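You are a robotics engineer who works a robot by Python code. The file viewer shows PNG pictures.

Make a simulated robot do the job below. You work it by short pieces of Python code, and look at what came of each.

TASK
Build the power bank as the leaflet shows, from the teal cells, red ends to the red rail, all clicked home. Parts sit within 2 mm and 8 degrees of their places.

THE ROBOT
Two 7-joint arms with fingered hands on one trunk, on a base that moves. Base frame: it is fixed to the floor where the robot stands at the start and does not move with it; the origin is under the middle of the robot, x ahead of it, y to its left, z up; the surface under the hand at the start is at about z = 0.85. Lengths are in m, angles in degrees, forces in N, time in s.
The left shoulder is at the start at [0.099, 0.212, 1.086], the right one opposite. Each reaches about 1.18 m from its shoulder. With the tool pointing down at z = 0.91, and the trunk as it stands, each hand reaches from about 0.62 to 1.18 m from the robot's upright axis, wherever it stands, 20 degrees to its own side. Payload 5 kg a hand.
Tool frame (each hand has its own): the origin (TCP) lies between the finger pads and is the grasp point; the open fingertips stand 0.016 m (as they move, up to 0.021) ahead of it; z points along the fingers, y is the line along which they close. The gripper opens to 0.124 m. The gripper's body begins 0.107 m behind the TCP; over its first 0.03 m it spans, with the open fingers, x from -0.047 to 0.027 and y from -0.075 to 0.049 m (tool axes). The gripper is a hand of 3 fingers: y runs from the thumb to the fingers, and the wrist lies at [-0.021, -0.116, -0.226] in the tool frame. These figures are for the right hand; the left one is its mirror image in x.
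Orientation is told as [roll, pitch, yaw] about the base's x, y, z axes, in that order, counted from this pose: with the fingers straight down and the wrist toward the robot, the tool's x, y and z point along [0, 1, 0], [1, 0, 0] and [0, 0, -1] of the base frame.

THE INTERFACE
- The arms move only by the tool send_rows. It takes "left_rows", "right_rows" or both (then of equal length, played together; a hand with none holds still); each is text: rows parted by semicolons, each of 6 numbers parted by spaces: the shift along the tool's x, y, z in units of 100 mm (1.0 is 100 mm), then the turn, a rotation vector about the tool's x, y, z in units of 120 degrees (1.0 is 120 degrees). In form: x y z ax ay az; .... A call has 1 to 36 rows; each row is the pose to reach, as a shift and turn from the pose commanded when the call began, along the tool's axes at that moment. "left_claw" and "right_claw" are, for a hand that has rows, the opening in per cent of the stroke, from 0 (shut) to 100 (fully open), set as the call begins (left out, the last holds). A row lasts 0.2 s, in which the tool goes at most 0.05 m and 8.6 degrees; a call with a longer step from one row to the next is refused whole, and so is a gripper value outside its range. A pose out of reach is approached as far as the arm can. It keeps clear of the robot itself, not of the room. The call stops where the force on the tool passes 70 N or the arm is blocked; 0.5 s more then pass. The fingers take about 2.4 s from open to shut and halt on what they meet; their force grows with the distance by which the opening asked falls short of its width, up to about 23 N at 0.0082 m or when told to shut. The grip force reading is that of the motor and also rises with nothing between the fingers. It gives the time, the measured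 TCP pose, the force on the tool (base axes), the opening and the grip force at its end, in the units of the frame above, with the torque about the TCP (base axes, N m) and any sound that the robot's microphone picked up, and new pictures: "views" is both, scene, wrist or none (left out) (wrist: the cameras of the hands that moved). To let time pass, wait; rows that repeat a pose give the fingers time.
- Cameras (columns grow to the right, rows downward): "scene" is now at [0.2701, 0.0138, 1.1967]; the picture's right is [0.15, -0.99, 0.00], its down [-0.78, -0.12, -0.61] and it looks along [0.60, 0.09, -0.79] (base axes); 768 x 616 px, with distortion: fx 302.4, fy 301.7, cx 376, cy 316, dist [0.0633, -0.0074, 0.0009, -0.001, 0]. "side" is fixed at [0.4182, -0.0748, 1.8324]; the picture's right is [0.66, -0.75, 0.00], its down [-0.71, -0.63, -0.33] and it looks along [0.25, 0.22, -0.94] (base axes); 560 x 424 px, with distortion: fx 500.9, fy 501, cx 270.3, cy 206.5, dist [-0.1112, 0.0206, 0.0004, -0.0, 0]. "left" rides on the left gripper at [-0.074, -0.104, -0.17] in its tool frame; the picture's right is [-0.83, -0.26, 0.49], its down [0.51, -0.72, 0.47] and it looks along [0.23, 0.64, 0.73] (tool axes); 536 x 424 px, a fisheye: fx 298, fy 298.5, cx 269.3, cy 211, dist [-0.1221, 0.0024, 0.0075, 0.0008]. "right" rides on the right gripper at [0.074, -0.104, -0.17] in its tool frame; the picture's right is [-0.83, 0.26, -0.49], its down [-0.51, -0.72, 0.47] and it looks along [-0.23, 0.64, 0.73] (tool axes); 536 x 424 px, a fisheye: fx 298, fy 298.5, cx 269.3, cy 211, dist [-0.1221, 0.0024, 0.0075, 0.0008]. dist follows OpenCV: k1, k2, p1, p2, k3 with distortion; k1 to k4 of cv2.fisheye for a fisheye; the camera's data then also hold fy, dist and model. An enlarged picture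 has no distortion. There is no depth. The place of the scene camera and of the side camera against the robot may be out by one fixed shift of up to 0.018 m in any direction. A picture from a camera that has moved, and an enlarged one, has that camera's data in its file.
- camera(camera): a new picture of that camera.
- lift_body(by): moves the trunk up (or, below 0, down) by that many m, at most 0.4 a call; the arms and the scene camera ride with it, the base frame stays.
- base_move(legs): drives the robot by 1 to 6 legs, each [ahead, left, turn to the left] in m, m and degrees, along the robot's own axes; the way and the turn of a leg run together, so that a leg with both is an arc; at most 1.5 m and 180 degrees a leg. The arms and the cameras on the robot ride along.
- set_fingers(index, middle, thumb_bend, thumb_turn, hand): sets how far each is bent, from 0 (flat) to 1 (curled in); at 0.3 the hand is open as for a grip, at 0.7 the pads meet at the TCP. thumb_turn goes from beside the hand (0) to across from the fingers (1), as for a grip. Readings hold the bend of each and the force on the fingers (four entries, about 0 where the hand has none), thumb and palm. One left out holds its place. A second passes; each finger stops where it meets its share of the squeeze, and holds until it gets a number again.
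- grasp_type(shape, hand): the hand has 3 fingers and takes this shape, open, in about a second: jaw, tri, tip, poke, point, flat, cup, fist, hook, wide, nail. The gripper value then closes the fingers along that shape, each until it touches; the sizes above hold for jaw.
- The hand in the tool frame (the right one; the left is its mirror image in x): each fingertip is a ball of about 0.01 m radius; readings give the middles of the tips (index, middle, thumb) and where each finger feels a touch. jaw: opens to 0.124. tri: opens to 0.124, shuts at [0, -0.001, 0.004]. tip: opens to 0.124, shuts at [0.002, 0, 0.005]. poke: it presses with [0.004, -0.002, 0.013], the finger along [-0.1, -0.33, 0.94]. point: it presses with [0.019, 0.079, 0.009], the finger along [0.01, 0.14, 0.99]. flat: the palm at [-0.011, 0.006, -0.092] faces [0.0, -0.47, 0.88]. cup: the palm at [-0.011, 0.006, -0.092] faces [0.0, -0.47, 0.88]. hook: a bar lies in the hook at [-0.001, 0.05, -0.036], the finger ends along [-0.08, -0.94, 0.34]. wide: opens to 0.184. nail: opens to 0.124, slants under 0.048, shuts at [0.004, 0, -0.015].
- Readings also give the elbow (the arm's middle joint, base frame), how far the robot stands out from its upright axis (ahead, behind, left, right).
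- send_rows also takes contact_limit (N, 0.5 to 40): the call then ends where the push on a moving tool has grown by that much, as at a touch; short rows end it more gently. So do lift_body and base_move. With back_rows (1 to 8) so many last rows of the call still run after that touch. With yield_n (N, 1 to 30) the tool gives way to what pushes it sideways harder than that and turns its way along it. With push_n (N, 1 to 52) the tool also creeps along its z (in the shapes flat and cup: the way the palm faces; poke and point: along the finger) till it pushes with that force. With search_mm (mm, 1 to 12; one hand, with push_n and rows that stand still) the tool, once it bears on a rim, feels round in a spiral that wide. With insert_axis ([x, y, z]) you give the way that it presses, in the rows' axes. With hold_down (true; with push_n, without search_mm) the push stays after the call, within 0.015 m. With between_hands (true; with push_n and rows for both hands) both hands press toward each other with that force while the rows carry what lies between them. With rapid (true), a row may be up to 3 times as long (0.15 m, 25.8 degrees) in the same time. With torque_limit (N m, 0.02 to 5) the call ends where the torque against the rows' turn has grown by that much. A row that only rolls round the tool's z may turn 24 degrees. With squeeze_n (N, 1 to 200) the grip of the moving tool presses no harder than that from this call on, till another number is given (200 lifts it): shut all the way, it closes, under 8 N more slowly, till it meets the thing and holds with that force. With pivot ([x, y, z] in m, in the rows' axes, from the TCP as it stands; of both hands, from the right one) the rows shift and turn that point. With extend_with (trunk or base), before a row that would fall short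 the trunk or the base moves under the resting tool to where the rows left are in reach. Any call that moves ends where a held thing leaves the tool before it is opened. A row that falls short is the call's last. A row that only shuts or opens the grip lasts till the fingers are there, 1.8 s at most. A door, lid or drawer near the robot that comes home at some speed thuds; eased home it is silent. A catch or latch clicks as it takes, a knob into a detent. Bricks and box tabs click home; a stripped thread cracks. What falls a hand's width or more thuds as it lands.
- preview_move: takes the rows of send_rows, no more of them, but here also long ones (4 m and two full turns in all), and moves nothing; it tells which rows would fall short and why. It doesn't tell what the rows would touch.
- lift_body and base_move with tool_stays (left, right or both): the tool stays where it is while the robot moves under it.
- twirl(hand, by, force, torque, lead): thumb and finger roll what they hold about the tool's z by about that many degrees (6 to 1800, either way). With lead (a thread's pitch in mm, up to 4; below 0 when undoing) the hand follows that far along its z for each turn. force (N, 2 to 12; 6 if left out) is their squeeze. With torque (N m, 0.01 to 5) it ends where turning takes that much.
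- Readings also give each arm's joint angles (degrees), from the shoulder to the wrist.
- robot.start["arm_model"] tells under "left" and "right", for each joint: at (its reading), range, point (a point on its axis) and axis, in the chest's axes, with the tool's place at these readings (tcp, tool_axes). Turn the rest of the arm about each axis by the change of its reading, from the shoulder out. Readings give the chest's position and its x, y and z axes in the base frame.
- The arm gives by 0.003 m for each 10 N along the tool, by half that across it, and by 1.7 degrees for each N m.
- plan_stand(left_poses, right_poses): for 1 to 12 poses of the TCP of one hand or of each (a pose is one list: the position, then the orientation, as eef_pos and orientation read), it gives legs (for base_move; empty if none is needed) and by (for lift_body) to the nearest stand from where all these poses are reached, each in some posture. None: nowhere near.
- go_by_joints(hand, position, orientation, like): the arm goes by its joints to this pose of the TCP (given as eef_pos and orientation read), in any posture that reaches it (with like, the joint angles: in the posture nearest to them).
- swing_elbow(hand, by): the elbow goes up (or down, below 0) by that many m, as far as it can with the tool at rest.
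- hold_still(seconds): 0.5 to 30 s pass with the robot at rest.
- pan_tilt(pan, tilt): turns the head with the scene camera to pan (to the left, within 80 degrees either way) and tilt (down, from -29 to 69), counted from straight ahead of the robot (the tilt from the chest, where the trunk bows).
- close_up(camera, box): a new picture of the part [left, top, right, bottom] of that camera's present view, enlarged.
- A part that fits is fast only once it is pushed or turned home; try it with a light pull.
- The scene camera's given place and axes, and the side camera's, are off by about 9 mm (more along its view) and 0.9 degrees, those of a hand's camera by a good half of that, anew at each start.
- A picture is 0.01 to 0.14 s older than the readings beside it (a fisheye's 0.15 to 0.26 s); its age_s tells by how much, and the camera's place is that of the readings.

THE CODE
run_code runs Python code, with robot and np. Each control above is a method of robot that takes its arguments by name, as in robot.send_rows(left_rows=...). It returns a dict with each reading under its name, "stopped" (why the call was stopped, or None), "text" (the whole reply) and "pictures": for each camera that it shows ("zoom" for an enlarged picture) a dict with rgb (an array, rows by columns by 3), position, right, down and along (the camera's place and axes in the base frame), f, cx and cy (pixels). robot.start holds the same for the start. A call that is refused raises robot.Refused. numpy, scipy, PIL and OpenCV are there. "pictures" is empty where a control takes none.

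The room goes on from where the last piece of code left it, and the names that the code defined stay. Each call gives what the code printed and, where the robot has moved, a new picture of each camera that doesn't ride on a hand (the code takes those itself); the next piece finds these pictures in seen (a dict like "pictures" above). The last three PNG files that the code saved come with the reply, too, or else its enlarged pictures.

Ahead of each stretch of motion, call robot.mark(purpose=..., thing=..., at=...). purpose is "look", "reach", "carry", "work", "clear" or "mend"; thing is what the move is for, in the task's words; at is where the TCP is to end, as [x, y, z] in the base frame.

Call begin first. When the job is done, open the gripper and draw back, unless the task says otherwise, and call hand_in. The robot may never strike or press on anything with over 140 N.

Request:
begin()

```text
The code runs in /workdir/runs/start0.
time_s: 0.0
left_eef_pos: [0.5004, 0.4459, 1.1088]
left_orientation: [0.0, 0.0, 0.0]
left_ft_force: [-0.1, -0.2, 0.1]
left_torque: [-0.02, 0.02, 0.0]
left_opening: 0.1236
left_gripper_force: 0.0
left_shape: jaw
left_bend: [0.3, 0.3, 0.3, 0.97]
left_finger forces: [0.1, 0.1, 0.0, 0.0, 0.1, 0.1]
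left_fingertips: [[-0.0092, 0.0702, 0.0046], [0.016, 0.0708, 0.0044], [0.0005, -0.0723, 0.0022]]
left_joint angles: [39.5, 82.4, 41.2, 129.8, 89.9, -99.7, 35.2]
left_elbow: [0.1299, 0.6899, 1.0472]
right_eef_pos: [0.7333, -0.1272, 1.1231]
right_orientation: [0.0, 0.0, -0.1]
right_ft_force: [-0.1, 0.1, 0.9]
right_torque: [0.0, 0.01, 0.03]
right_opening: 0.1234
right_gripper_force: 0.0
right_shape: jaw
right_bend: [0.3, 0.3, 0.3, 0.97]
right_finger forces: [0.0, 0.0, 0.0, 0.0, 0.0, 0.0]
right_fingertips: [[0.0092, 0.0712, 0.0036], [-0.0162, 0.0714, 0.005], [0.0002, -0.071, 0.0016]]
right_joint angles: [117.9, 34.1, -43.6, 110.3, 58.7, -115.2, 53.7]
right_elbow: [0.5064, -0.459, 1.0533]
trunk travel left (down, up): [-0.275, 0.288]
robot x, y, heading: [-0.0, -0.0013, -0.0]
stands out: [0.83, 0.297, 0.774, 0.552]
chest position: [0.0818, 0.0, 1.0984]
chest axes: [[0.8074, 0.0, -0.59], [0.0, 1.0, 0.0], [0.59, 0.0, 0.8074]]
head pan, tilt: [8.5, 52.5]
at 0 s; pictures: scene, side
```

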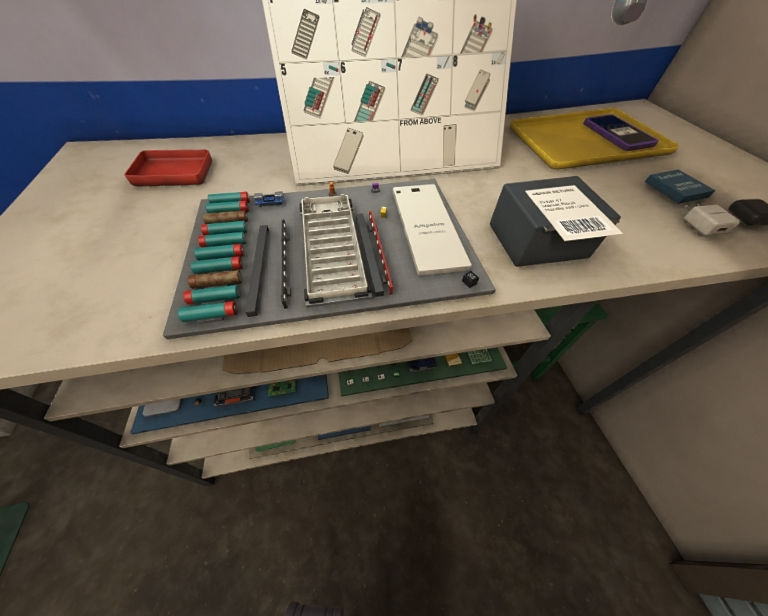

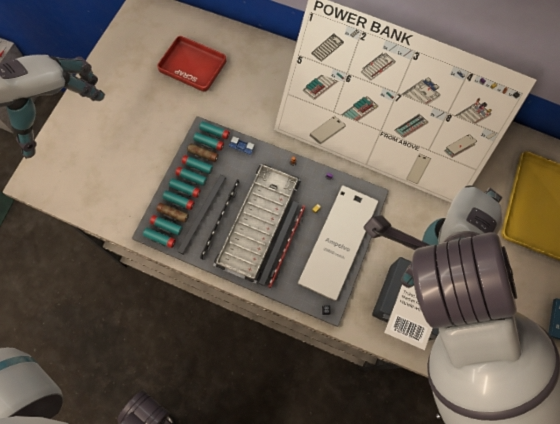

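```python
from PIL import Image
import cv2, json
print(robot.start.keys())
for k,v in robot.start['pictures'].items():
    print(k,{a:(b if a!='rgb' else b.shape) for a,b in v.items()})
def save(p,name):
    Image.fromarray(p['rgb']).save(name)
def zoom(cam,box,name=None):
    r=robot.close_up(camera=cam,box=box)
    p=r['pictures']['zoom']
    if name: save(p,name)
    return p
z1=zoom('side',[270,0,540,200],'a.png')
z2=zoom('scene',[260,0,520,190],'b.png')
z3=zoom('scene',[160,160,500,345],'c.png')
print({a:(b if a!='rgb' else b.shape) for a,b in z1.items()})
print(robot.start['arm_model'])
```

```text
dict_keys(['stopped', 'text', 'time_s', 'left_eef_pos', 'left_orientation', 'left_ft_force', 'left_torque', 'left_opening', 'left_gripper_force', 'left_shape', 'left_bend', 'left_finger forces', 'left_fingertips', 'left_joint angles', 'left_elbow', 'right_eef_pos', 'right_orientation', 'right_ft_force', 'right_torque', 'right_opening', 'right_gripper_force', 'right_shape', 'right_bend', 'right_finger forces', 'right_fingertips', 'right_joint angles', 'right_elbow', 'trunk travel left (down, up)', 'robot x, y, heading', 'stands out', 'chest position', 'chest axes', 'head pan, tilt', 'pictures', 'arm_model'])
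scene {'position': array([0.2701, 0.0138, 1.1967]), 'right': array([ 0.1484, -0.9889,  0.    ]), 'down': array([-0.7847, -0.1177, -0.6086]), 'along': array([ 0.6019,  0.0903, -0.7935]), 'f': 302.4, 'cx': 376.0, 'cy': 316.0, 'fy': 301.7, 'dist': array([ 0.0633, -0.0074,  0.0009, -0.001 ,  0.    ]), 'model': 'radial', 'age_s': 0.027, 'rgb': (616, 768, 3)}
right {'position': array([ 0.6302, -0.0544,  1.2949]), 'right': array([ 0.2617, -0.8298,  0.4927]), 'down': array([-0.7222, -0.5071, -0.4705]), 'along': array([ 0.6403, -0.2328, -0.7321]), 'f': 298.0, 'cx': 269.3, 'cy': 211.0, 'fy': 298.5, 'dist': array([-0.1221,  0.0024,  0.0075,  0.0008]), 'model': 'fisheye', 'age_s': 0.198, 'rgb': (424, 536, 3)}
left {'position': array([0.3961, 0.3728, 1.2774]), 'right': array([-0.2621, -0.8302, -0.4919]), 'down': array([-0.7211,  0.5073, -0.4719]), 'along': array([ 0.6413,  0.231 , -0.7316]), 'f': 298.0, 'cx': 269.3, 'cy': 211.0, 'fy': 298.5, 'dist': array([-0.1221,  0.0024,  0.0075,  0.0008]), 'model': 'fisheye', 'age_s': 0.199, 'rgb': (424, 536, 3)}
side {'position': array([ 0.4182, -0.0748,  1.8324]), 'right': array([ 0.6633, -0.7484,  0.    ]), 'down': array([-0.7056, -0.6254, -0.333 ]), 'along': array([ 0.2492,  0.2209, -0.9429]), 'f': 500.9, 'cx': 270.3, 'cy': 206.5, 'fy': 501.0, 'dist': array([-0.1112,  0.0206,  0.0004, -0.    ,  0.    ]), 'model': 'radial', 'age_s': 0.031, 'rgb': (424, 560, 3)}
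{'position': array([ 0.4182, -0.0748,  1.8324]), 'right': array([ 0.6633, -0.7484,  0.    ]), 'down': array([-0.7056, -0.6254, -0.333 ]), 'along': array([ 0.2492,  0.2209, -0.9429]), 'f': 985.3, 'cx': 0.5, 'cy': 430.6, 'age_s': 0.031, 'rgb': (420, 560, 3)}
{'left': {'at': [39.5, 82.43, 41.24, 129.81, 89.86, -99.67, 35.19], 'range': [[-66.0, 170.0], [-23.0, 147.0], [-147.0, 147.0], [2.0, 144.0], [-164.0, 164.0], [-115.0, 115.0], [-172.0, 172.0]], 'point': [[0.02, 0.1279, 0.0], [0.02, 0.2117, 0.0], [0.032, 0.354, -0.0146], [0.066, 0.6891, -0.0133], [0.0824, 0.6381, 0.1223], [0.1042, 0.4676, 0.3685], [0.1568, 0.4676, 0.3525]], 'axis': [[0.0, -1.0, 0.0], [0.7716, 0.0, 0.6361], [-0.0838, -0.9913, 0.1016], [0.9828, -0.0991, -0.1558], [-0.0727, 0.568, -0.8198], [-0.1673, -0.8173, -0.5514], [-0.957, 0.0003, 0.2899]], 'slides': [False, False, False, False, False, False, False], 'tcp': [0.3307, 0.4461, 0.2547], 'tool_axes': [[0.0003, 1.0, -0.0002], [0.8075, -0.0001, 0.5899], [0.5899, -0.0003, -0.8075]]}, 'right': {'at': [117.89, 34.06, -43.58, 110.3, 58.7, -115.17, 53.74], 'range': [[-66.0, 170.0], [-23.0, 147.0], [-147.0, 147.0], [2.0, 144.0], [-164.0, 164.0], [-115.0, 115.0], [-172.0, 172.0]], 'point': [[0.02, -0.128, 0.0], [0.02, -0.2117, 0.0], [0.1251, -0.2921, 0.0556], [0.3704, -0.4591, 0.2149], [0.3595, -0.3677, 0.328], [0.2838, -0.1486, 0.5188], [0.3364, -0.1486, 0.5029]], 'axis': [[0.0, -1.0, 0.0], [0.4678, 0.0, -0.8838], [0.7322, -0.56, 0.3876], [-0.6811, -0.6002, 0.4194], [-0.2519, 0.7299, 0.6354], [0.2335, -0.5913, 0.7719], [0.9571, -0.0001, -0.2897]], 'slides': [False, False, False, False, False, False, False], 'tcp': [0.5104, -0.1272, 0.405], 'tool_axes': [[0.0, 1.0, -0.0001], [0.8073, 0.0001, 0.5901], [0.5901, -0.0001, -0.8073]]}}
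at 0 s; pictures: a.png, b.png, c.png
```

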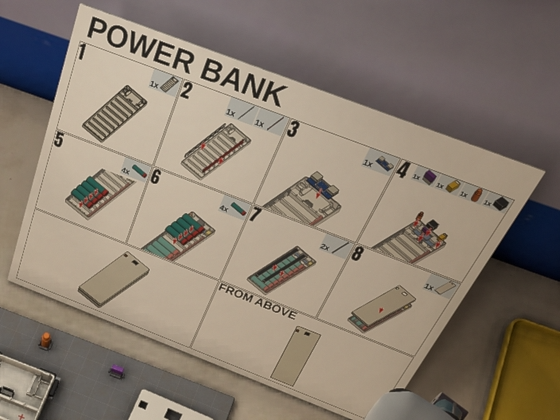

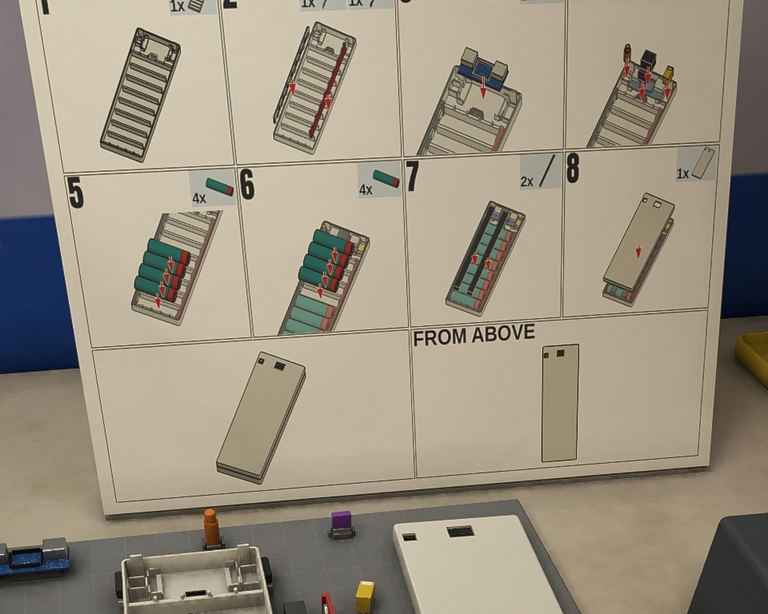

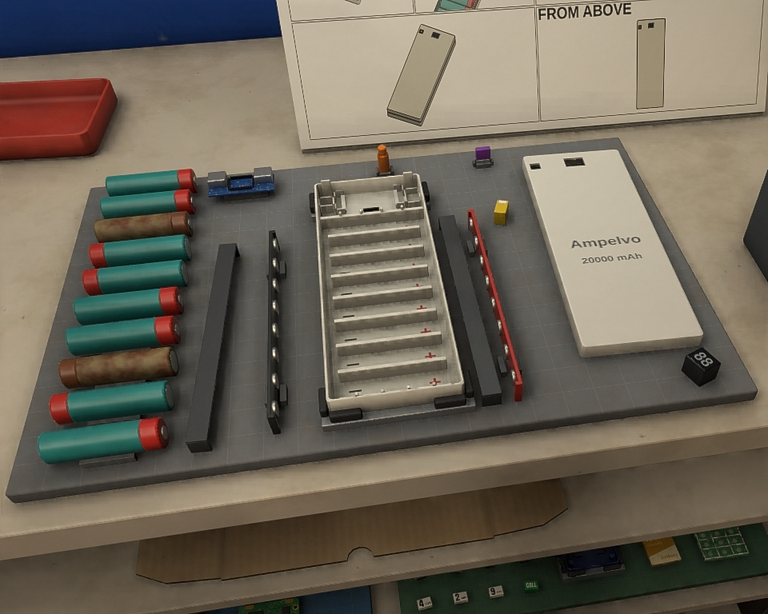

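```python
z=zoom('scene',[330,0,400,62],'a.png')
z=zoom('scene',[392,0,456,60],'b.png')
z=zoom('scene',[450,0,514,58],'c.png')
```

```text
at 0 s; pictures: a.png, b.png, c.png
```

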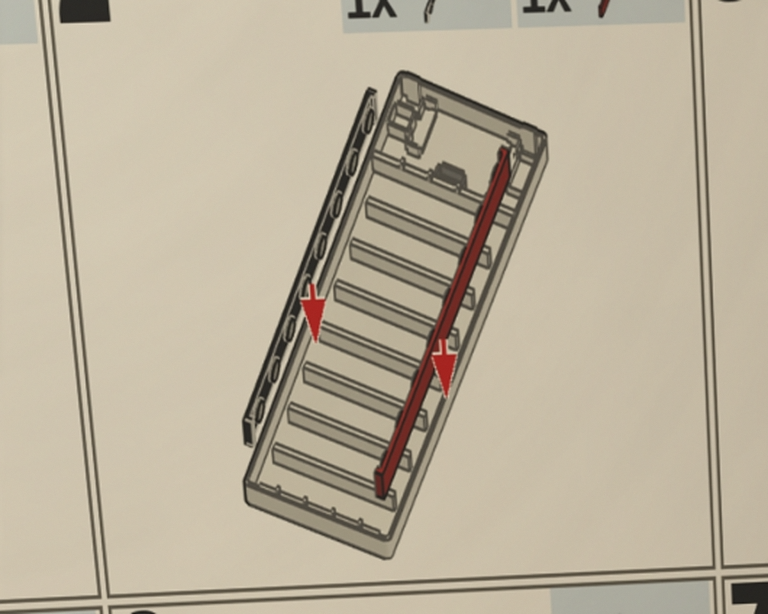

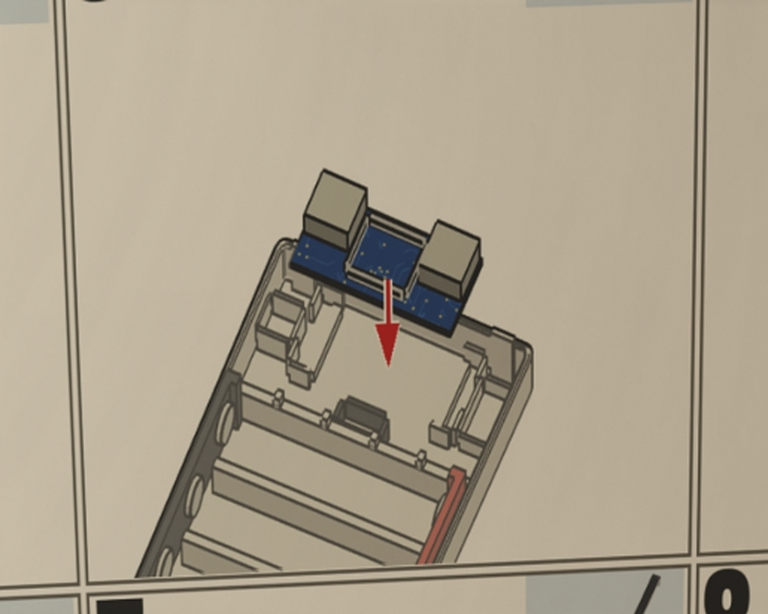

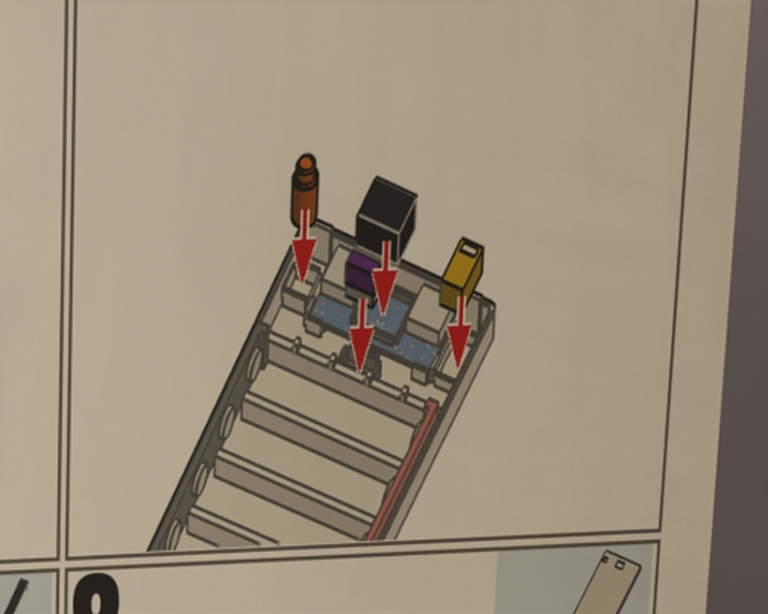

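```python
z=zoom('side',[445,65,535,135],'a.png')
z=zoom('side',[385,45,475,115],'b.png')
z=zoom('side',[340,30,430,100],'c.png')
```

```text
at 0 s; pictures: a.png, b.png, c.png
```

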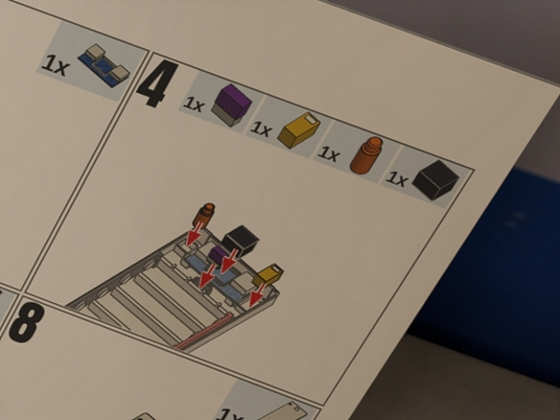

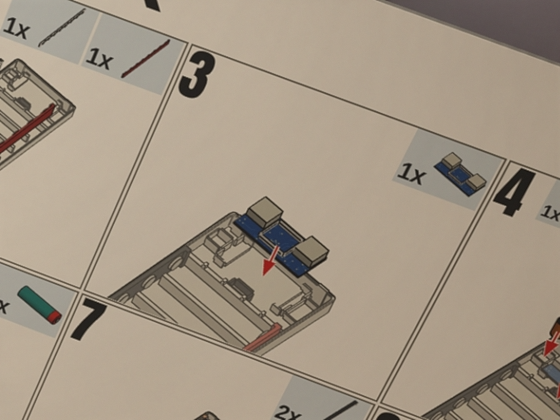

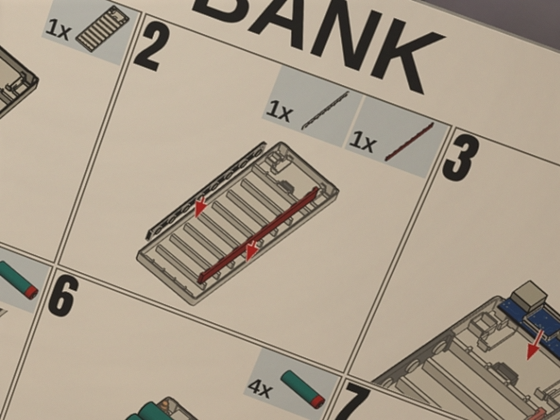

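```python
z=zoom('scene',[280,55,400,130],'a.png')
z=zoom('scene',[392,52,460,120],'b.png')
z=zoom('scene',[446,50,514,118],'c.png')
```

```text
at 0 s; pictures: a.png, b.png, c.png
```

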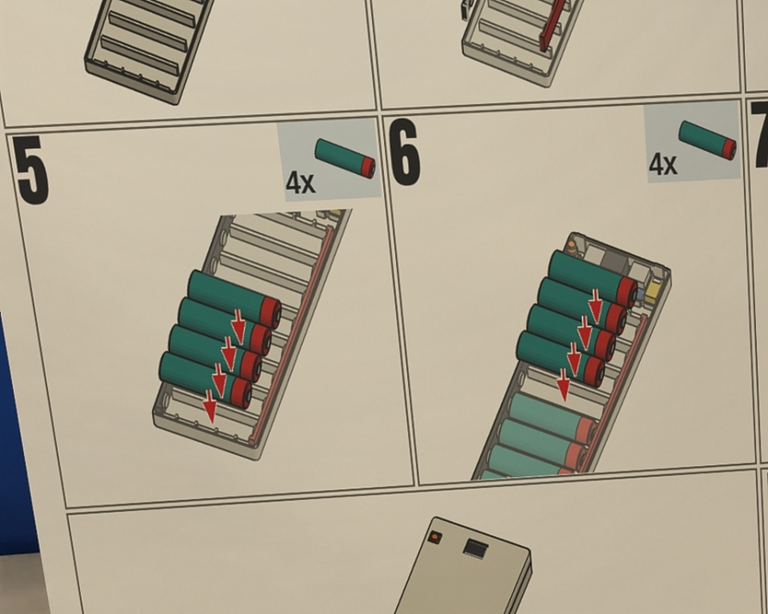

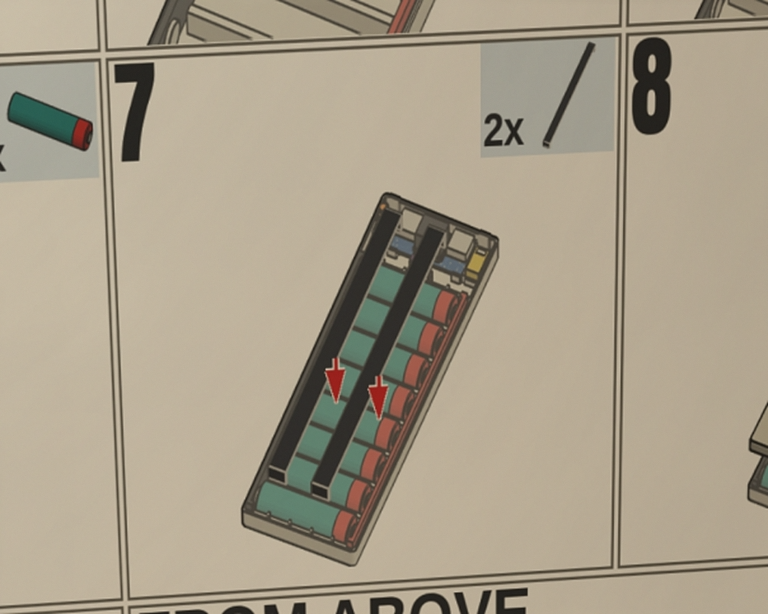

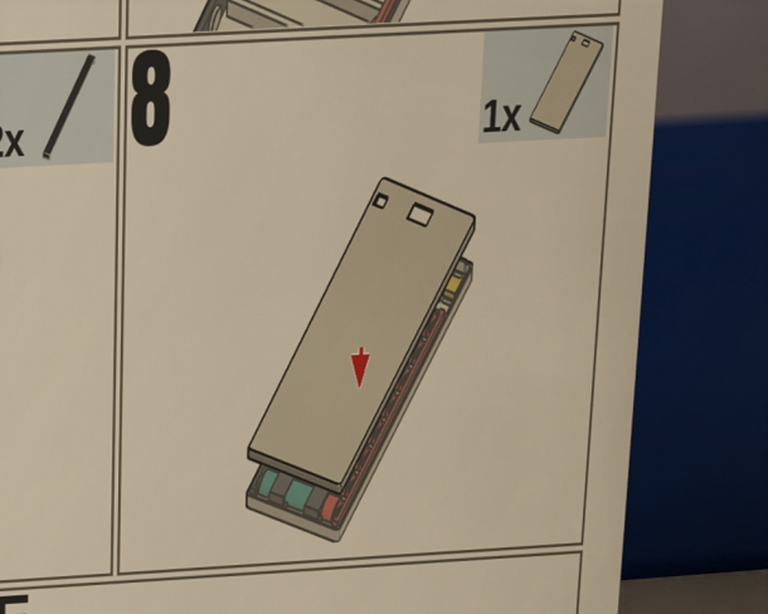

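```python
z=zoom('scene',[290,175,400,250],'a.png')
z=zoom('scene',[290,235,410,320],'b.png')
z=zoom('scene',[235,180,310,240],'c.png')
```

```text
at 0 s; pictures: a.png, b.png, c.png
```

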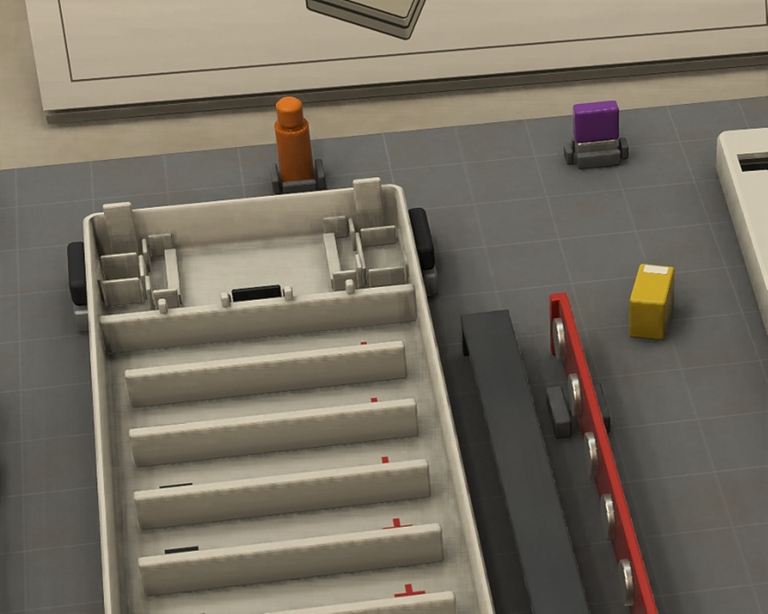

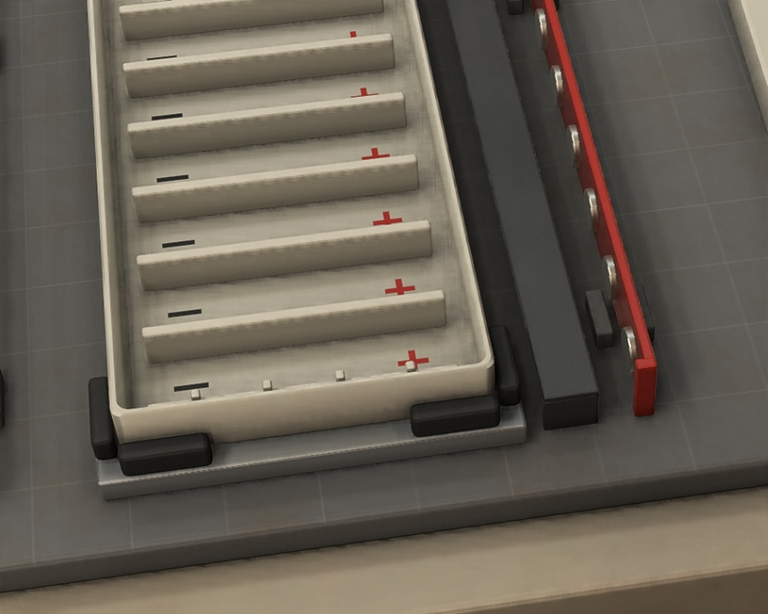

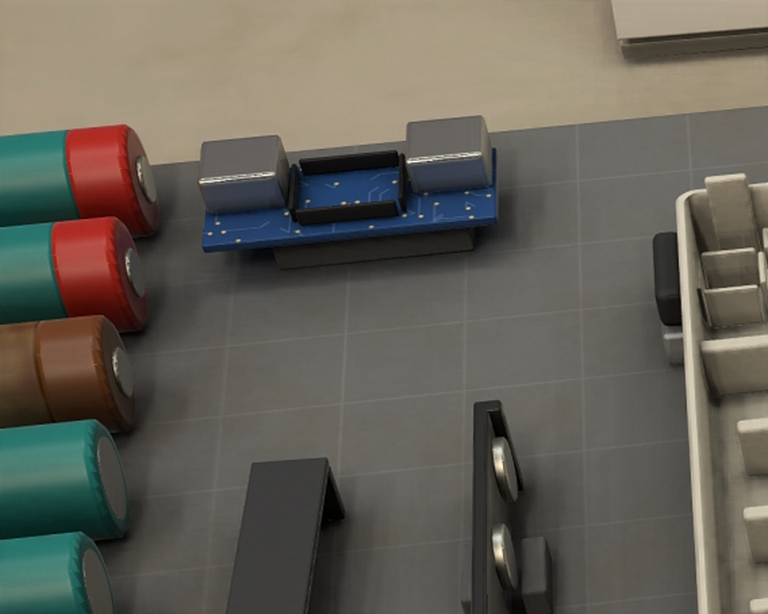

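```python
z=zoom('side',[225,130,345,220],'a.png')
z=zoom('side',[190,195,310,295],'b.png')
z=zoom('side',[130,110,260,260],'c.png')
```

```text
at 0 s; pictures: a.png, b.png, c.png
```

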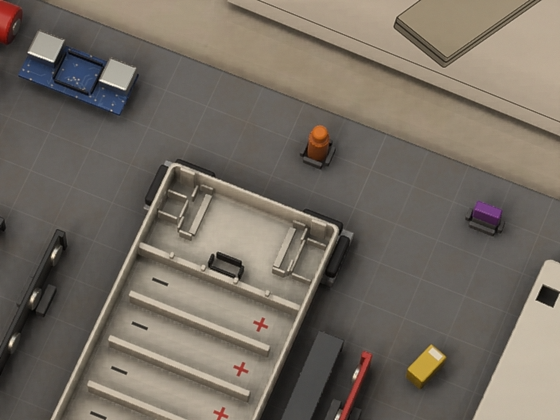

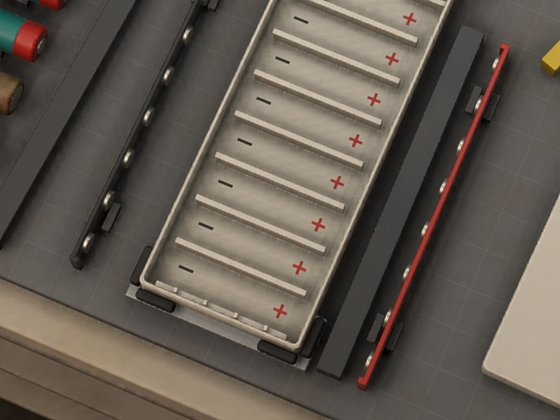

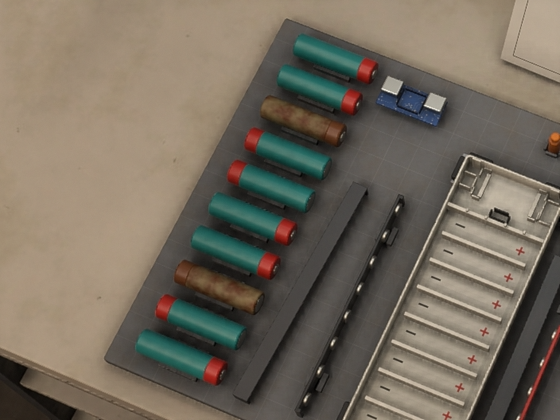

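```python
save(robot.start['pictures']['right'],'a.png')
save(robot.start['pictures']['left'],'b.png')
z=zoom('side',[280,175,400,330],'c.png')
```

```text
at 0 s; pictures: a.png, b.png, c.png
```

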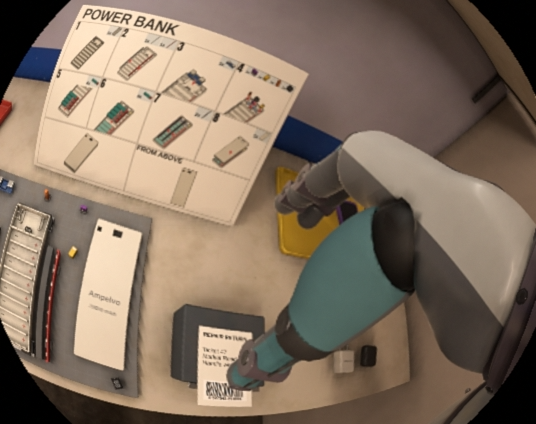

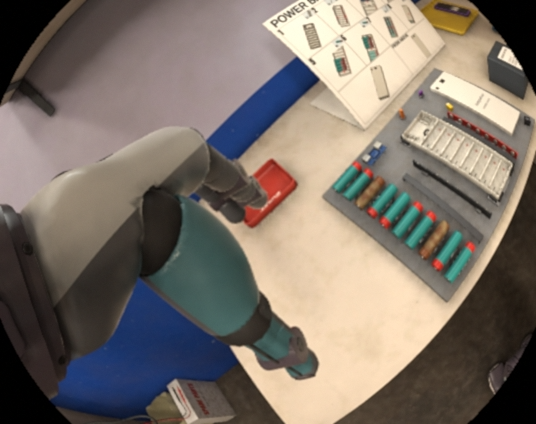

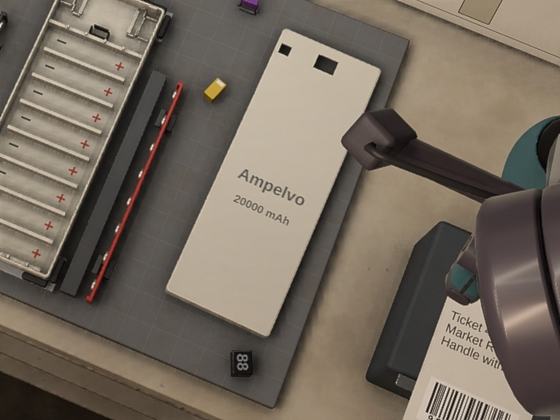

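```python
import numpy as np, cv2, pickle
from scipy.spatial.transform import Rotation as Rot
from scipy.optimize import least_squares
np.set_printoptions(precision=4,suppress=True,linewidth=160)
def camR(p):
    R=np.array([p['right'],p['down'],p['along']],float).T
    u,s,vt=np.linalg.svd(R); return u@vt
def proj(p,X,R=None,C=None):
    R=camR(p) if R is None else R; C=np.array(p['position']) if C is None else C
    X=np.asarray(X,float); q=(X-C)@R
    x=q[...,0]/q[...,2]; y=q[...,1]/q[...,2]
    fx=p['f']; fy=p.get('fy',fx)
    if 'dist' in p and p.get('model')=='fisheye':
        r=np.hypot(q[...,0],q[...,1]); th=np.arctan2(r,q[...,2]); k=p['dist']
        td=th*(1+k[0]*th**2+k[1]*th**4+k[2]*th**6+k[3]*th**8)
        x=q[...,0]/np.maximum(r,1e-12)*td; y=q[...,1]/np.maximum(r,1e-12)*td
    elif 'dist' in p:
        k1,k2,p1,p2,k3=p['dist']; r2=x*x+y*y; g=1+k1*r2+k2*r2**2+k3*r2**3
        x,y=x*g+2*p1*x*y+p2*(r2+2*x*x), y*g+p1*(r2+2*y*y)+2*p2*x*y
    return np.stack([fx*x+p['cx'],fy*y+p['cy']],-1)
def ray(p,u,v,R=None):
    R=camR(p) if R is None else R
    fx=p['f']; fy=p.get('fy',fx)
    if 'dist' in p:
        K=np.array([[fx,0,p['cx']],[0,fy,p['cy']],[0,0,1]]); pt=np.array([[[u,v]]],float)
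        xy=(cv2.fisheye.undistortPoints(pt,K,np.array(p['dist'])) if p['model']=='fisheye' else cv2.undistortPoints(pt,K,np.array(p['dist'])))[0,0]
    else: xy=[(u-p['cx'])/fx,(v-p['cy'])/fy]
    d=R@np.array([xy[0],xy[1],1.]); return d/np.linalg.norm(d)
def onz(p,u,v,z):
    d=ray(p,u,v); C=np.array(p['position']); return C+d*(z-C[2])/d[2]
S=robot.start['pictures']
for nm,(u,v) in dict(nl=(165,336),nr=(495,291),fr=(444,176),fl=(200,200)).items(): print(nm,onz(S['scene'],u,v,0.856))
for nm,(u,v) in dict(nl=(133,239),nr=(339,325),fr=(390,189),fl=(197,116)).items(): print(nm,onz(S['side'],u,v,0.856))
for cam,box in [('right',[0,180,130,390]),('right',[260,170,380,260]),('right',[210,310,330,410])]:
    z=zoom(cam,box); print({a:(b if a!='rgb' else b.shape) for a,b in z.items()})
```

```text
nl [0.4547 0.3219 0.856 ]
nr [ 0.6021 -0.1172  0.856 ]
fr [ 0.9276 -0.036   0.856 ]
fl [0.7591 0.4317 0.856 ]
nl [0.4381 0.3168 0.856 ]
nr [ 0.5831 -0.1051  0.856 ]
fr [ 0.8728 -0.0089  0.856 ]
fl [0.7278 0.4174 0.856 ]
{'position': array([ 0.6302, -0.0544,  1.2949]), 'right': array([ 0.2617, -0.8298,  0.4927]), 'down': array([-0.7222, -0.5071, -0.4705]), 'along': array([ 0.6403, -0.2328, -0.7321]), 'f': 229.6, 'cx': 492.1, 'cy': 43.5, 'age_s': 0.198, 'rgb': (536, 536, 3)}
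{'position': array([ 0.6302, -0.0544,  1.2949]), 'right': array([ 0.2617, -0.8298,  0.4927]), 'down': array([-0.7222, -0.5071, -0.4705]), 'along': array([ 0.6403, -0.2328, -0.7321]), 'f': 1234.2, 'cx': 38.7, 'cy': 249.3, 'age_s': 0.198, 'rgb': (536, 536, 3)}
{'position': array([ 0.6302, -0.0544,  1.2949]), 'right': array([ 0.2617, -0.8298,  0.4927]), 'down': array([-0.7222, -0.5071, -0.4705]), 'along': array([ 0.6403, -0.2328, -0.7321]), 'f': 1002.5, 'cx': 264.6, 'cy': -350.8, 'age_s': 0.198, 'rgb': (536, 536, 3)}
at 0 s; pictures: 021_zoom.png, 022_zoom.png, 023_zoom.png
```

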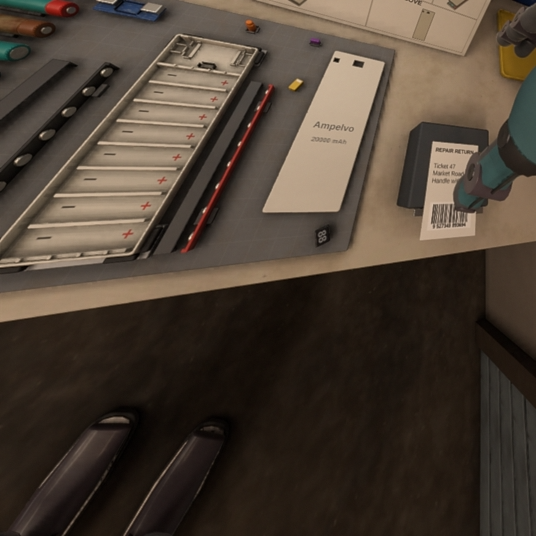

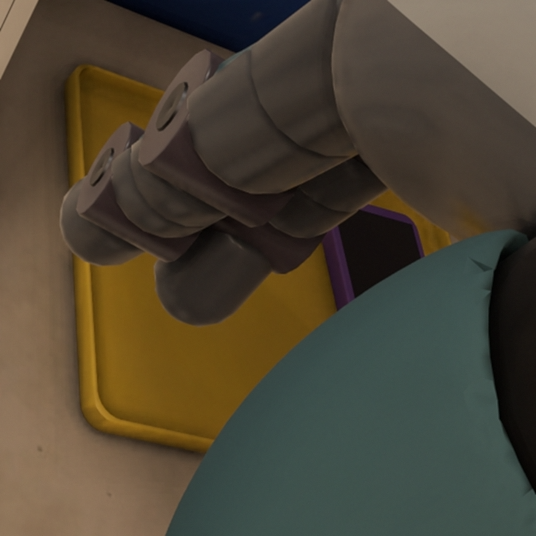

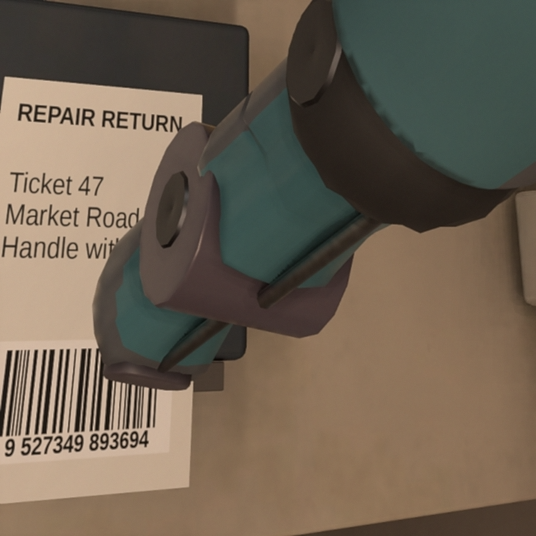

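```python
import time
class View:
    def __init__(s,cam,base):
        s.cam=cam; s.base=base; s.R0=camR(base); s.C0=np.array(base['position'],float); s.R=s.R0.copy(); s.C=s.C0.copy(); s.tiles=[]
    def add(s,box):
        p=robot.close_up(camera=s.cam,box=[int(round(b)) for b in box])['pictures']['zoom']; s.tiles.append(p); return p
    def cover(s,box,tw,th,ov=0.12):
        l,t,r,b=box; H,W=s.base['rgb'].shape[:2]
        l=max(l,0);t=max(t,0);r=min(r,W);b=min(b,H)
        nx=max(1,int(np.ceil((r-l-tw*ov)/(tw*(1-ov))))); ny=max(1,int(np.ceil((b-t-th*ov)/(th*(1-ov)))))
        xs=np.linspace(l,r-tw,nx) if nx>1 else [min(max((l+r-tw)/2,0),W-tw)]
        ys=np.linspace(t,b-th,ny) if ny>1 else [min(max((t+b-th)/2,0),H-th)]
        for x in xs:
            for y in ys: s.add([x,y,x+tw,y+th])
    def sample(s,X,R=None,C=None,mask=False):
        R=s.R if R is None else R; C=s.C if C is None else C
        q=(X-C)@R; zz=np.maximum(q[...,2],1e-6); x=q[...,0]/zz; y=q[...,1]/zz
        uv=proj(s.base,X,R,C).astype(np.float32)
        out=cv2.remap(s.base['rgb'],uv[...,0],uv[...,1],cv2.INTER_CUBIC)
        best=np.zeros(X.shape[:-1])
        for p in s.tiles:
            H,W=p['rgb'].shape[:2]; u=(p['f']*x+p['cx']).astype(np.float32); v=(p['f']*y+p['cy']).astype(np.float32)
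            m=np.minimum(np.minimum(u,W-1-u),np.minimum(v,H-1-v))
            sc=np.where((m>1)&(q[...,2]>0),p['f']*(1+m/5000),0)
            sel=sc>best
            if sel.any():
                im=cv2.remap(p['rgb'],u,v,cv2.INTER_CUBIC); out[sel]=im[sel]; best[sel]=sc[sel]
        return (out,best>0) if mask else out
t0=time.time()
Vs=View('scene',S['scene']); Vs.cover([160,100,520,345],128,102)
print(len(Vs.tiles),time.time()-t0,[t['f'] for t in Vs.tiles])
Vd=View('side',S['side']); Vd.cover([128,105,400,332],93,70)
print(len(Vd.tiles),time.time()-t0,[t['f'] for t in Vd.tiles])
Vl=View('left',S['left']); Vl.cover([315,55,536,305],70,70)
print(len(Vl.tiles),time.time()-t0,[t['f'] for t in Vl.tiles])
Vr=View('right',S['right']); Vr.cover([0,165,160,400],60,60)
print(len(Vr.tiles),time.time()-t0,[t['f'] for t in Vr.tiles])
# mat frame
TH=np.radians(18.7); MO=np.array([0.65,0.15,0.0])
def Rz(a): return Rot.from_euler('z',a).as_matrix()
def m2w(P): return np.asarray(P,float)@Rz(TH).T+MO
def w2m(P): return (np.asarray(P,float)-MO)@Rz(TH)
def ortho(V,xr,yr,z,res,mask=False):
    xs=np.arange(xr[1],xr[0],-res); ys=np.arange(yr[1],yr[0],-res)
    Y,X=np.meshgrid(ys,xs); P=m2w(np.stack([X,Y,np.full_like(X,z)],-1))
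    return V.sample(P,mask=mask)
ims=[ortho(V,(-0.19,0.21),(-0.27,0.27),0.856,0.0006) for V in (Vs,Vd,Vl,Vr)]
Image.fromarray(np.vstack([np.hstack(ims[:2]),np.hstack(ims[2:])])).save('a.png')
```

```text
12 9.69494915008545 [1868.6, 1842.5, 1832.5, 1850.5, 1839.6, 1821.2, 1833.3, 1822.0, 1819.8, 1849.4, 1839.0, 1821.2]
16 17.563716173171997 [2944.1, 2970.6, 2967.8, 2929.7, 2973.4, 2992.0, 2992.0, 2955.0, 2977.1, 2999.5, 2992.0, 2958.7, 2951.4, 2979.0, 2976.2, 2936.9]
16 30.361222982406616 [1488.7, 1869.2, 1999.6, 1875.6, 1206.8, 1482.7, 1661.2, 1492.8, 758.3, 1014.7, 1187.1, 1021.3, 305.9, 560.8, 694.5, 566.7]
15 41.888989210128784 [722.6, 694.1, 571.5, 308.2, 364.9, 1283.6, 1244.0, 1076.8, 864.2, 623.0, 1834.6, 1792.3, 1614.5, 1377.7, 1028.1]
at 0 s; pictures: a.png
```

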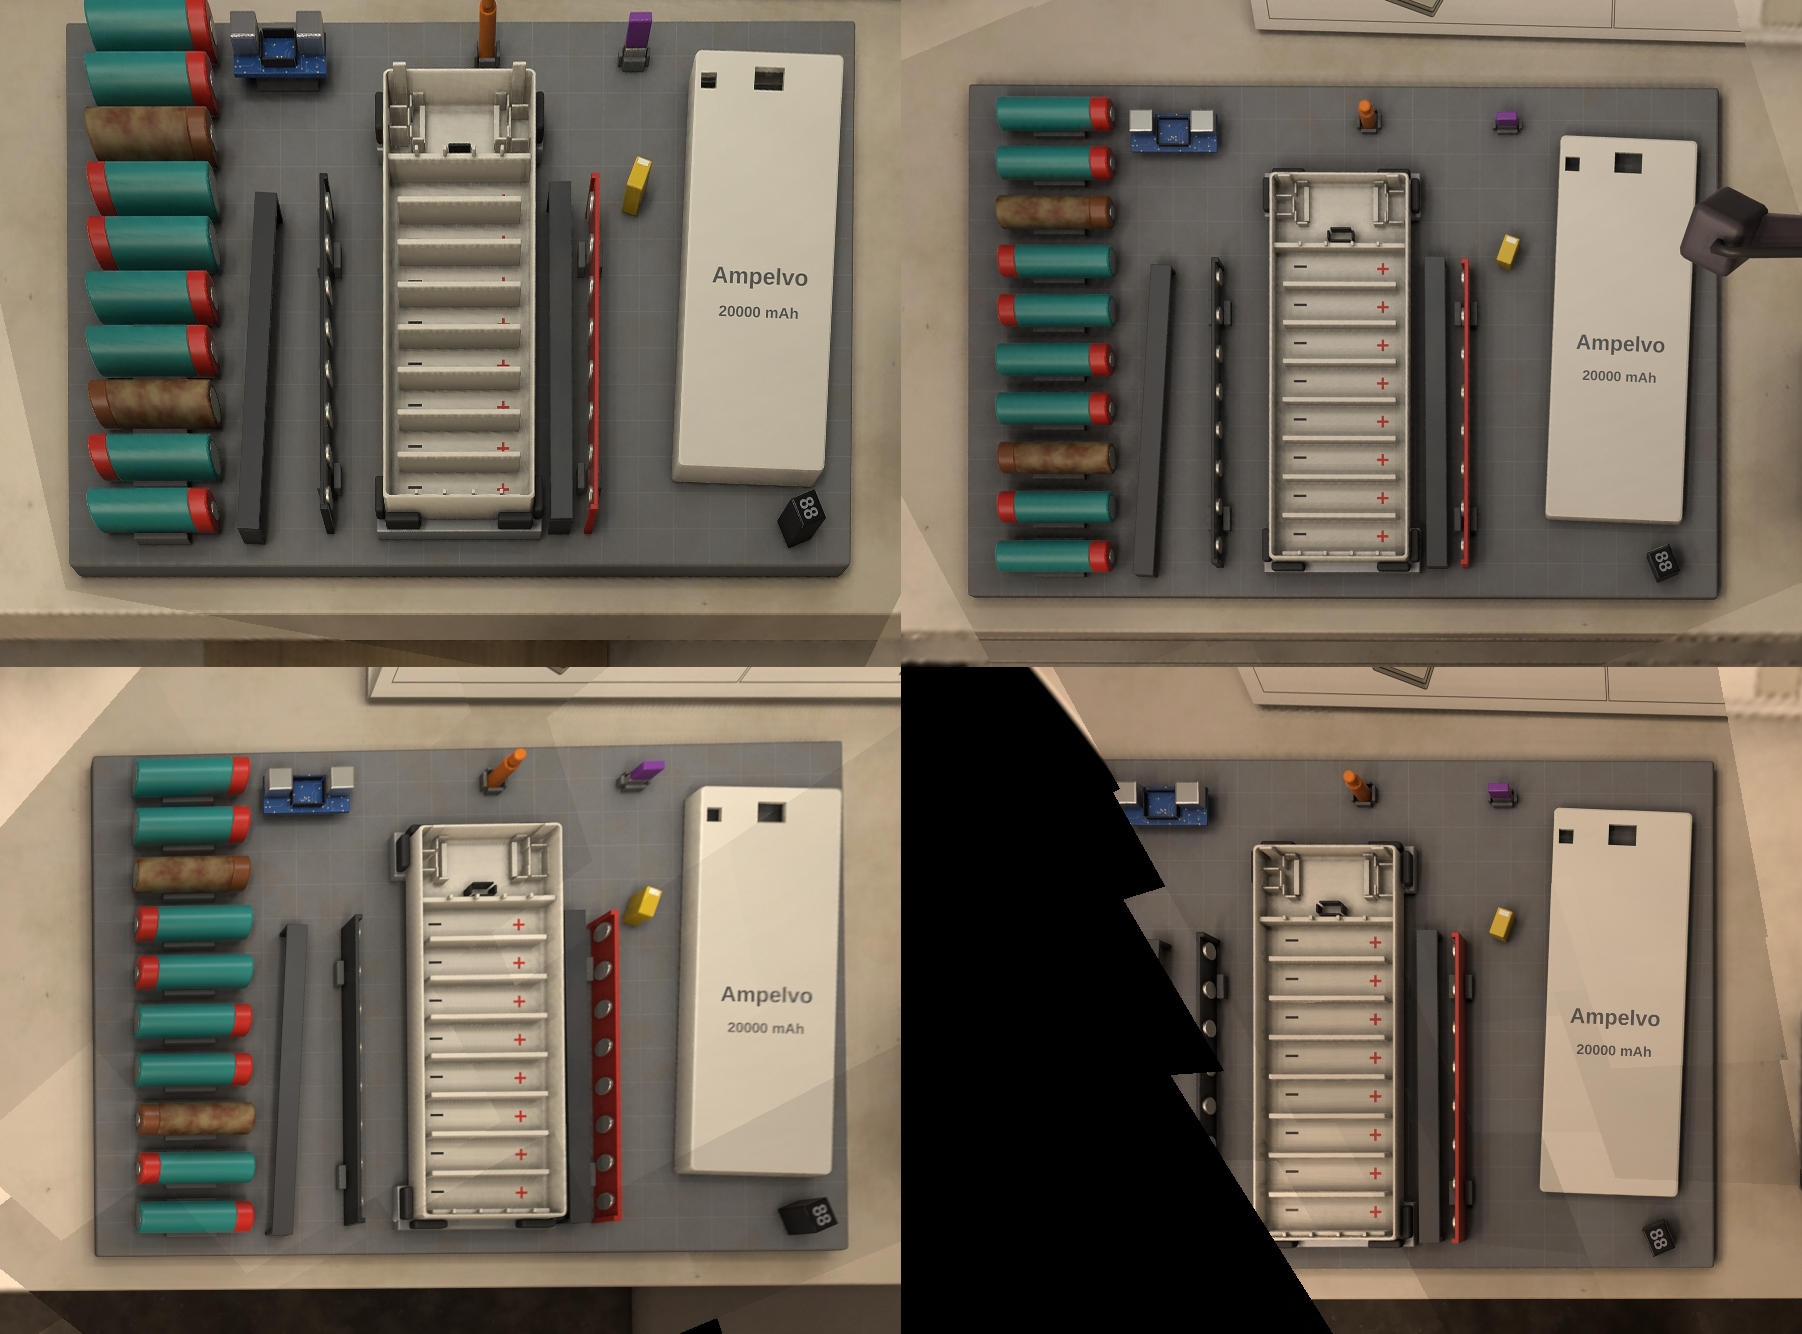

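```python
def opx(u,v,xr=(-0.19,0.21),yr=(-0.27,0.27),z=0.856,res=0.0006):
    return m2w([xr[1]-v*res,yr[1]-u*res,z])
obs={ 's':dict(FL=(66,23),FR=(855,22),NL=(70,566),NR=(850,565),p1=(503,488),p2=(503,447),p3=(503,406),h1=(709,80),h2=(769,78),e=(808,508)),
 'd':dict(FL=(970,86),FR=(1718,89),NL=(969,596),NR=(1718,598),p1=(1383,536),p2=(1383,498),p3=(1383,460),p8=(1383,268),h1=(1572,164),h2=(1628,163),e=(1664,562),o=(1365,106)),
 'l':dict(FL=(94,757),FR=(842,742),NL=(97,1256),NR=(848,1249),p1=(521,1192),p2=(521,1154),p3=(520,1116),p8=(519,924),h1=(714,815),h2=(771,812),e=(821,1214),o=(520,754)),
 'r':dict(FR=(1713,762),NR=(1713,1267),p1=(1375,1211),p2=(1375,1173),p3=(1375,1134),p8=(1375,942),h1=(1566,836),h2=(1622,835),e=(1659,1238),o=(1349,776))}
off=dict(s=(0,0),d=(901,0),l=(0,667),r=(901,667)); VV=dict(s=Vs,d=Vd,l=Vl,r=Vr)
print(ims[0].shape)
rays={}
for c in obs:
    for n,(u,v) in obs[c].items():
        P=opx(u-off[c][0],v-off[c][1]); d=(P-VV[c].C0)@VV[c].R0; rays[c,n]=d/np.linalg.norm(d)
names=sorted({n for c,n in rays}); cams='sdlr'
sig=dict(s=(0.006,0.009),d=(0.006,0.009),l=(0.003,0.005),r=(0.003,0.005))
def unpack(x):
    cs={c:(VV[c].R0@Rot.from_rotvec(x[6*i+3:6*i+6]).as_matrix(),VV[c].C0+VV[c].R0@x[6*i:6*i+3]) for i,c in enumerate(cams)}
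    return cs,{n:x[24+3*i:27+3*i] for i,n in enumerate(names)}
def res(x):
    cs,P=unpack(x); r=[]
    for (c,n),d in rays.items():
        R,C=cs[c]; q=(P[n]-C)@R; r+=list(np.cross(q,d)/0.0005)
    for i,c in enumerate(cams): r+=list(x[6*i:6*i+3]/sig[c][0])+list(x[6*i+3:6*i+6]/sig[c][1])
    for n in ('FR','NL','NR'): r.append((P[n][2]-P['FL'][2])/0.0001)
    for n in ('p2','p3','p8'): r.append((P[n][2]-P['p1'][2])/0.0001)
    return np.array(r)
x0=np.concatenate([np.zeros(24)]+[opx(obs['d'][n][0]-901,obs['d'][n][1]) for n in names])
sol=least_squares(res,x0); cs,P=unpack(sol.x); print(sol.cost)
for i,c in enumerate(cams): print(c,sol.x[6*i:6*i+3]*1000,np.degrees(sol.x[6*i+3:6*i+6])); VV[c].R,VV[c].C=cs[c]
for n in names: print(n,P[n])
a=P['NL']-P['NR']+P['FL']-P['FR']; b=P['FL']-P['NL']+P['FR']-P['NR']
print(np.linalg.norm(a)/2,np.linalg.norm(b)/2,np.degrees(np.arctan2(b[1],b[0])),np.degrees(np.arctan2(a[1],a[0]))-90)
```

```text
(667, 901, 3)
18.565077735918553
s [-3.2229  5.7388  9.1065] [-0.7836 -0.0247 -0.1499]
d [ 1.4296 -4.9489 11.2993] [-0.4135  0.1515 -0.2412]
l [-1.3065  1.2649 -6.6783] [-0.1155 -0.2883  0.7868]
r [ 2.5442 -1.015   2.366 ] [ 0.0626  0.2504 -0.1803]
FL [0.7236 0.4059 0.8611]
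FR [ 0.8659 -0.0112  0.8611]
NL [0.4397 0.31   0.8611]
NR [ 0.5821 -0.108   0.8611]
e [ 0.5896 -0.0711  0.8756]
h1 [0.7919 0.0544 0.8719]
h2 [0.8032 0.024  0.8719]
o [0.78   0.1768 0.8839]
p1 [0.5512 0.0895 0.8702]
p2 [0.5722 0.0966 0.8702]
p3 [0.5932 0.1038 0.8702]
p8 [0.6989 0.1397 0.8702]
0.44114873286092693 0.29975716950922704 18.73950785339311 18.822503430722207
at 0 s; pictures: none, as the robot has not moved
```

```python
MO=(P['FL']+P['FR']+P['NL']+P['NR'])/4; TH=np.radians(18.78); print(MO)
from PIL import ImageDraw
def ticks(im,xr,yr,res,step=0.01,col=(255,255,0),grid=False):
    I=Image.fromarray(im); D=ImageDraw.Draw(I); W,H=I.size
    for x in np.arange(np.ceil(xr[0]/step),np.floor(xr[1]/step)+1)*step:
        v=(xr[1]-x)/res; D.line([(0,v),(8,v)],fill=col); D.line([(W-8,v),(W,v)],fill=col); D.text((10,v-5),'%g'%round(x*1000,1),fill=col)
    for y in np.arange(np.ceil(yr[0]/step),np.floor(yr[1]/step)+1)*step:
        u=(yr[1]-y)/res; D.line([(u,0),(u,8)],fill=col); D.line([(u,H-8),(u,H)],fill=col); D.text((u-8,10),'%g'%round(y*1000,1),fill=col)
    if grid:
        for x in np.arange(np.ceil(xr[0]/step),np.floor(xr[1]/step)+1)*step:
            for y in np.arange(np.ceil(yr[0]/step),np.floor(yr[1]/step)+1)*step:
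                v=(xr[1]-x)/res;u=(yr[1]-y)/res; D.line([(u-2,v),(u+2,v)],fill=col); D.line([(u,v-2),(u,v+2)],fill=col)
    return np.array(I)
def enh(im,lo=40,hi=150): return np.clip((im.astype(float)-lo)/(hi-lo)*255,0,255).astype(np.uint8)
xr=(-0.16,0.16); yr=(-0.23,0.23)
Image.fromarray(ticks(enh(ortho(Vd,xr,yr,0,0.0003),40,130),xr,yr,0.0003,0.02)).save('a.png')
Image.fromarray(ticks(enh(ortho(Vs,xr,yr,0,0.0003),40,140),xr,yr,0.0003,0.02)).save('b.png')
```

```text
[0.6528 0.1492 0.8611]
at 0 s; pictures: a.png, b.png
```

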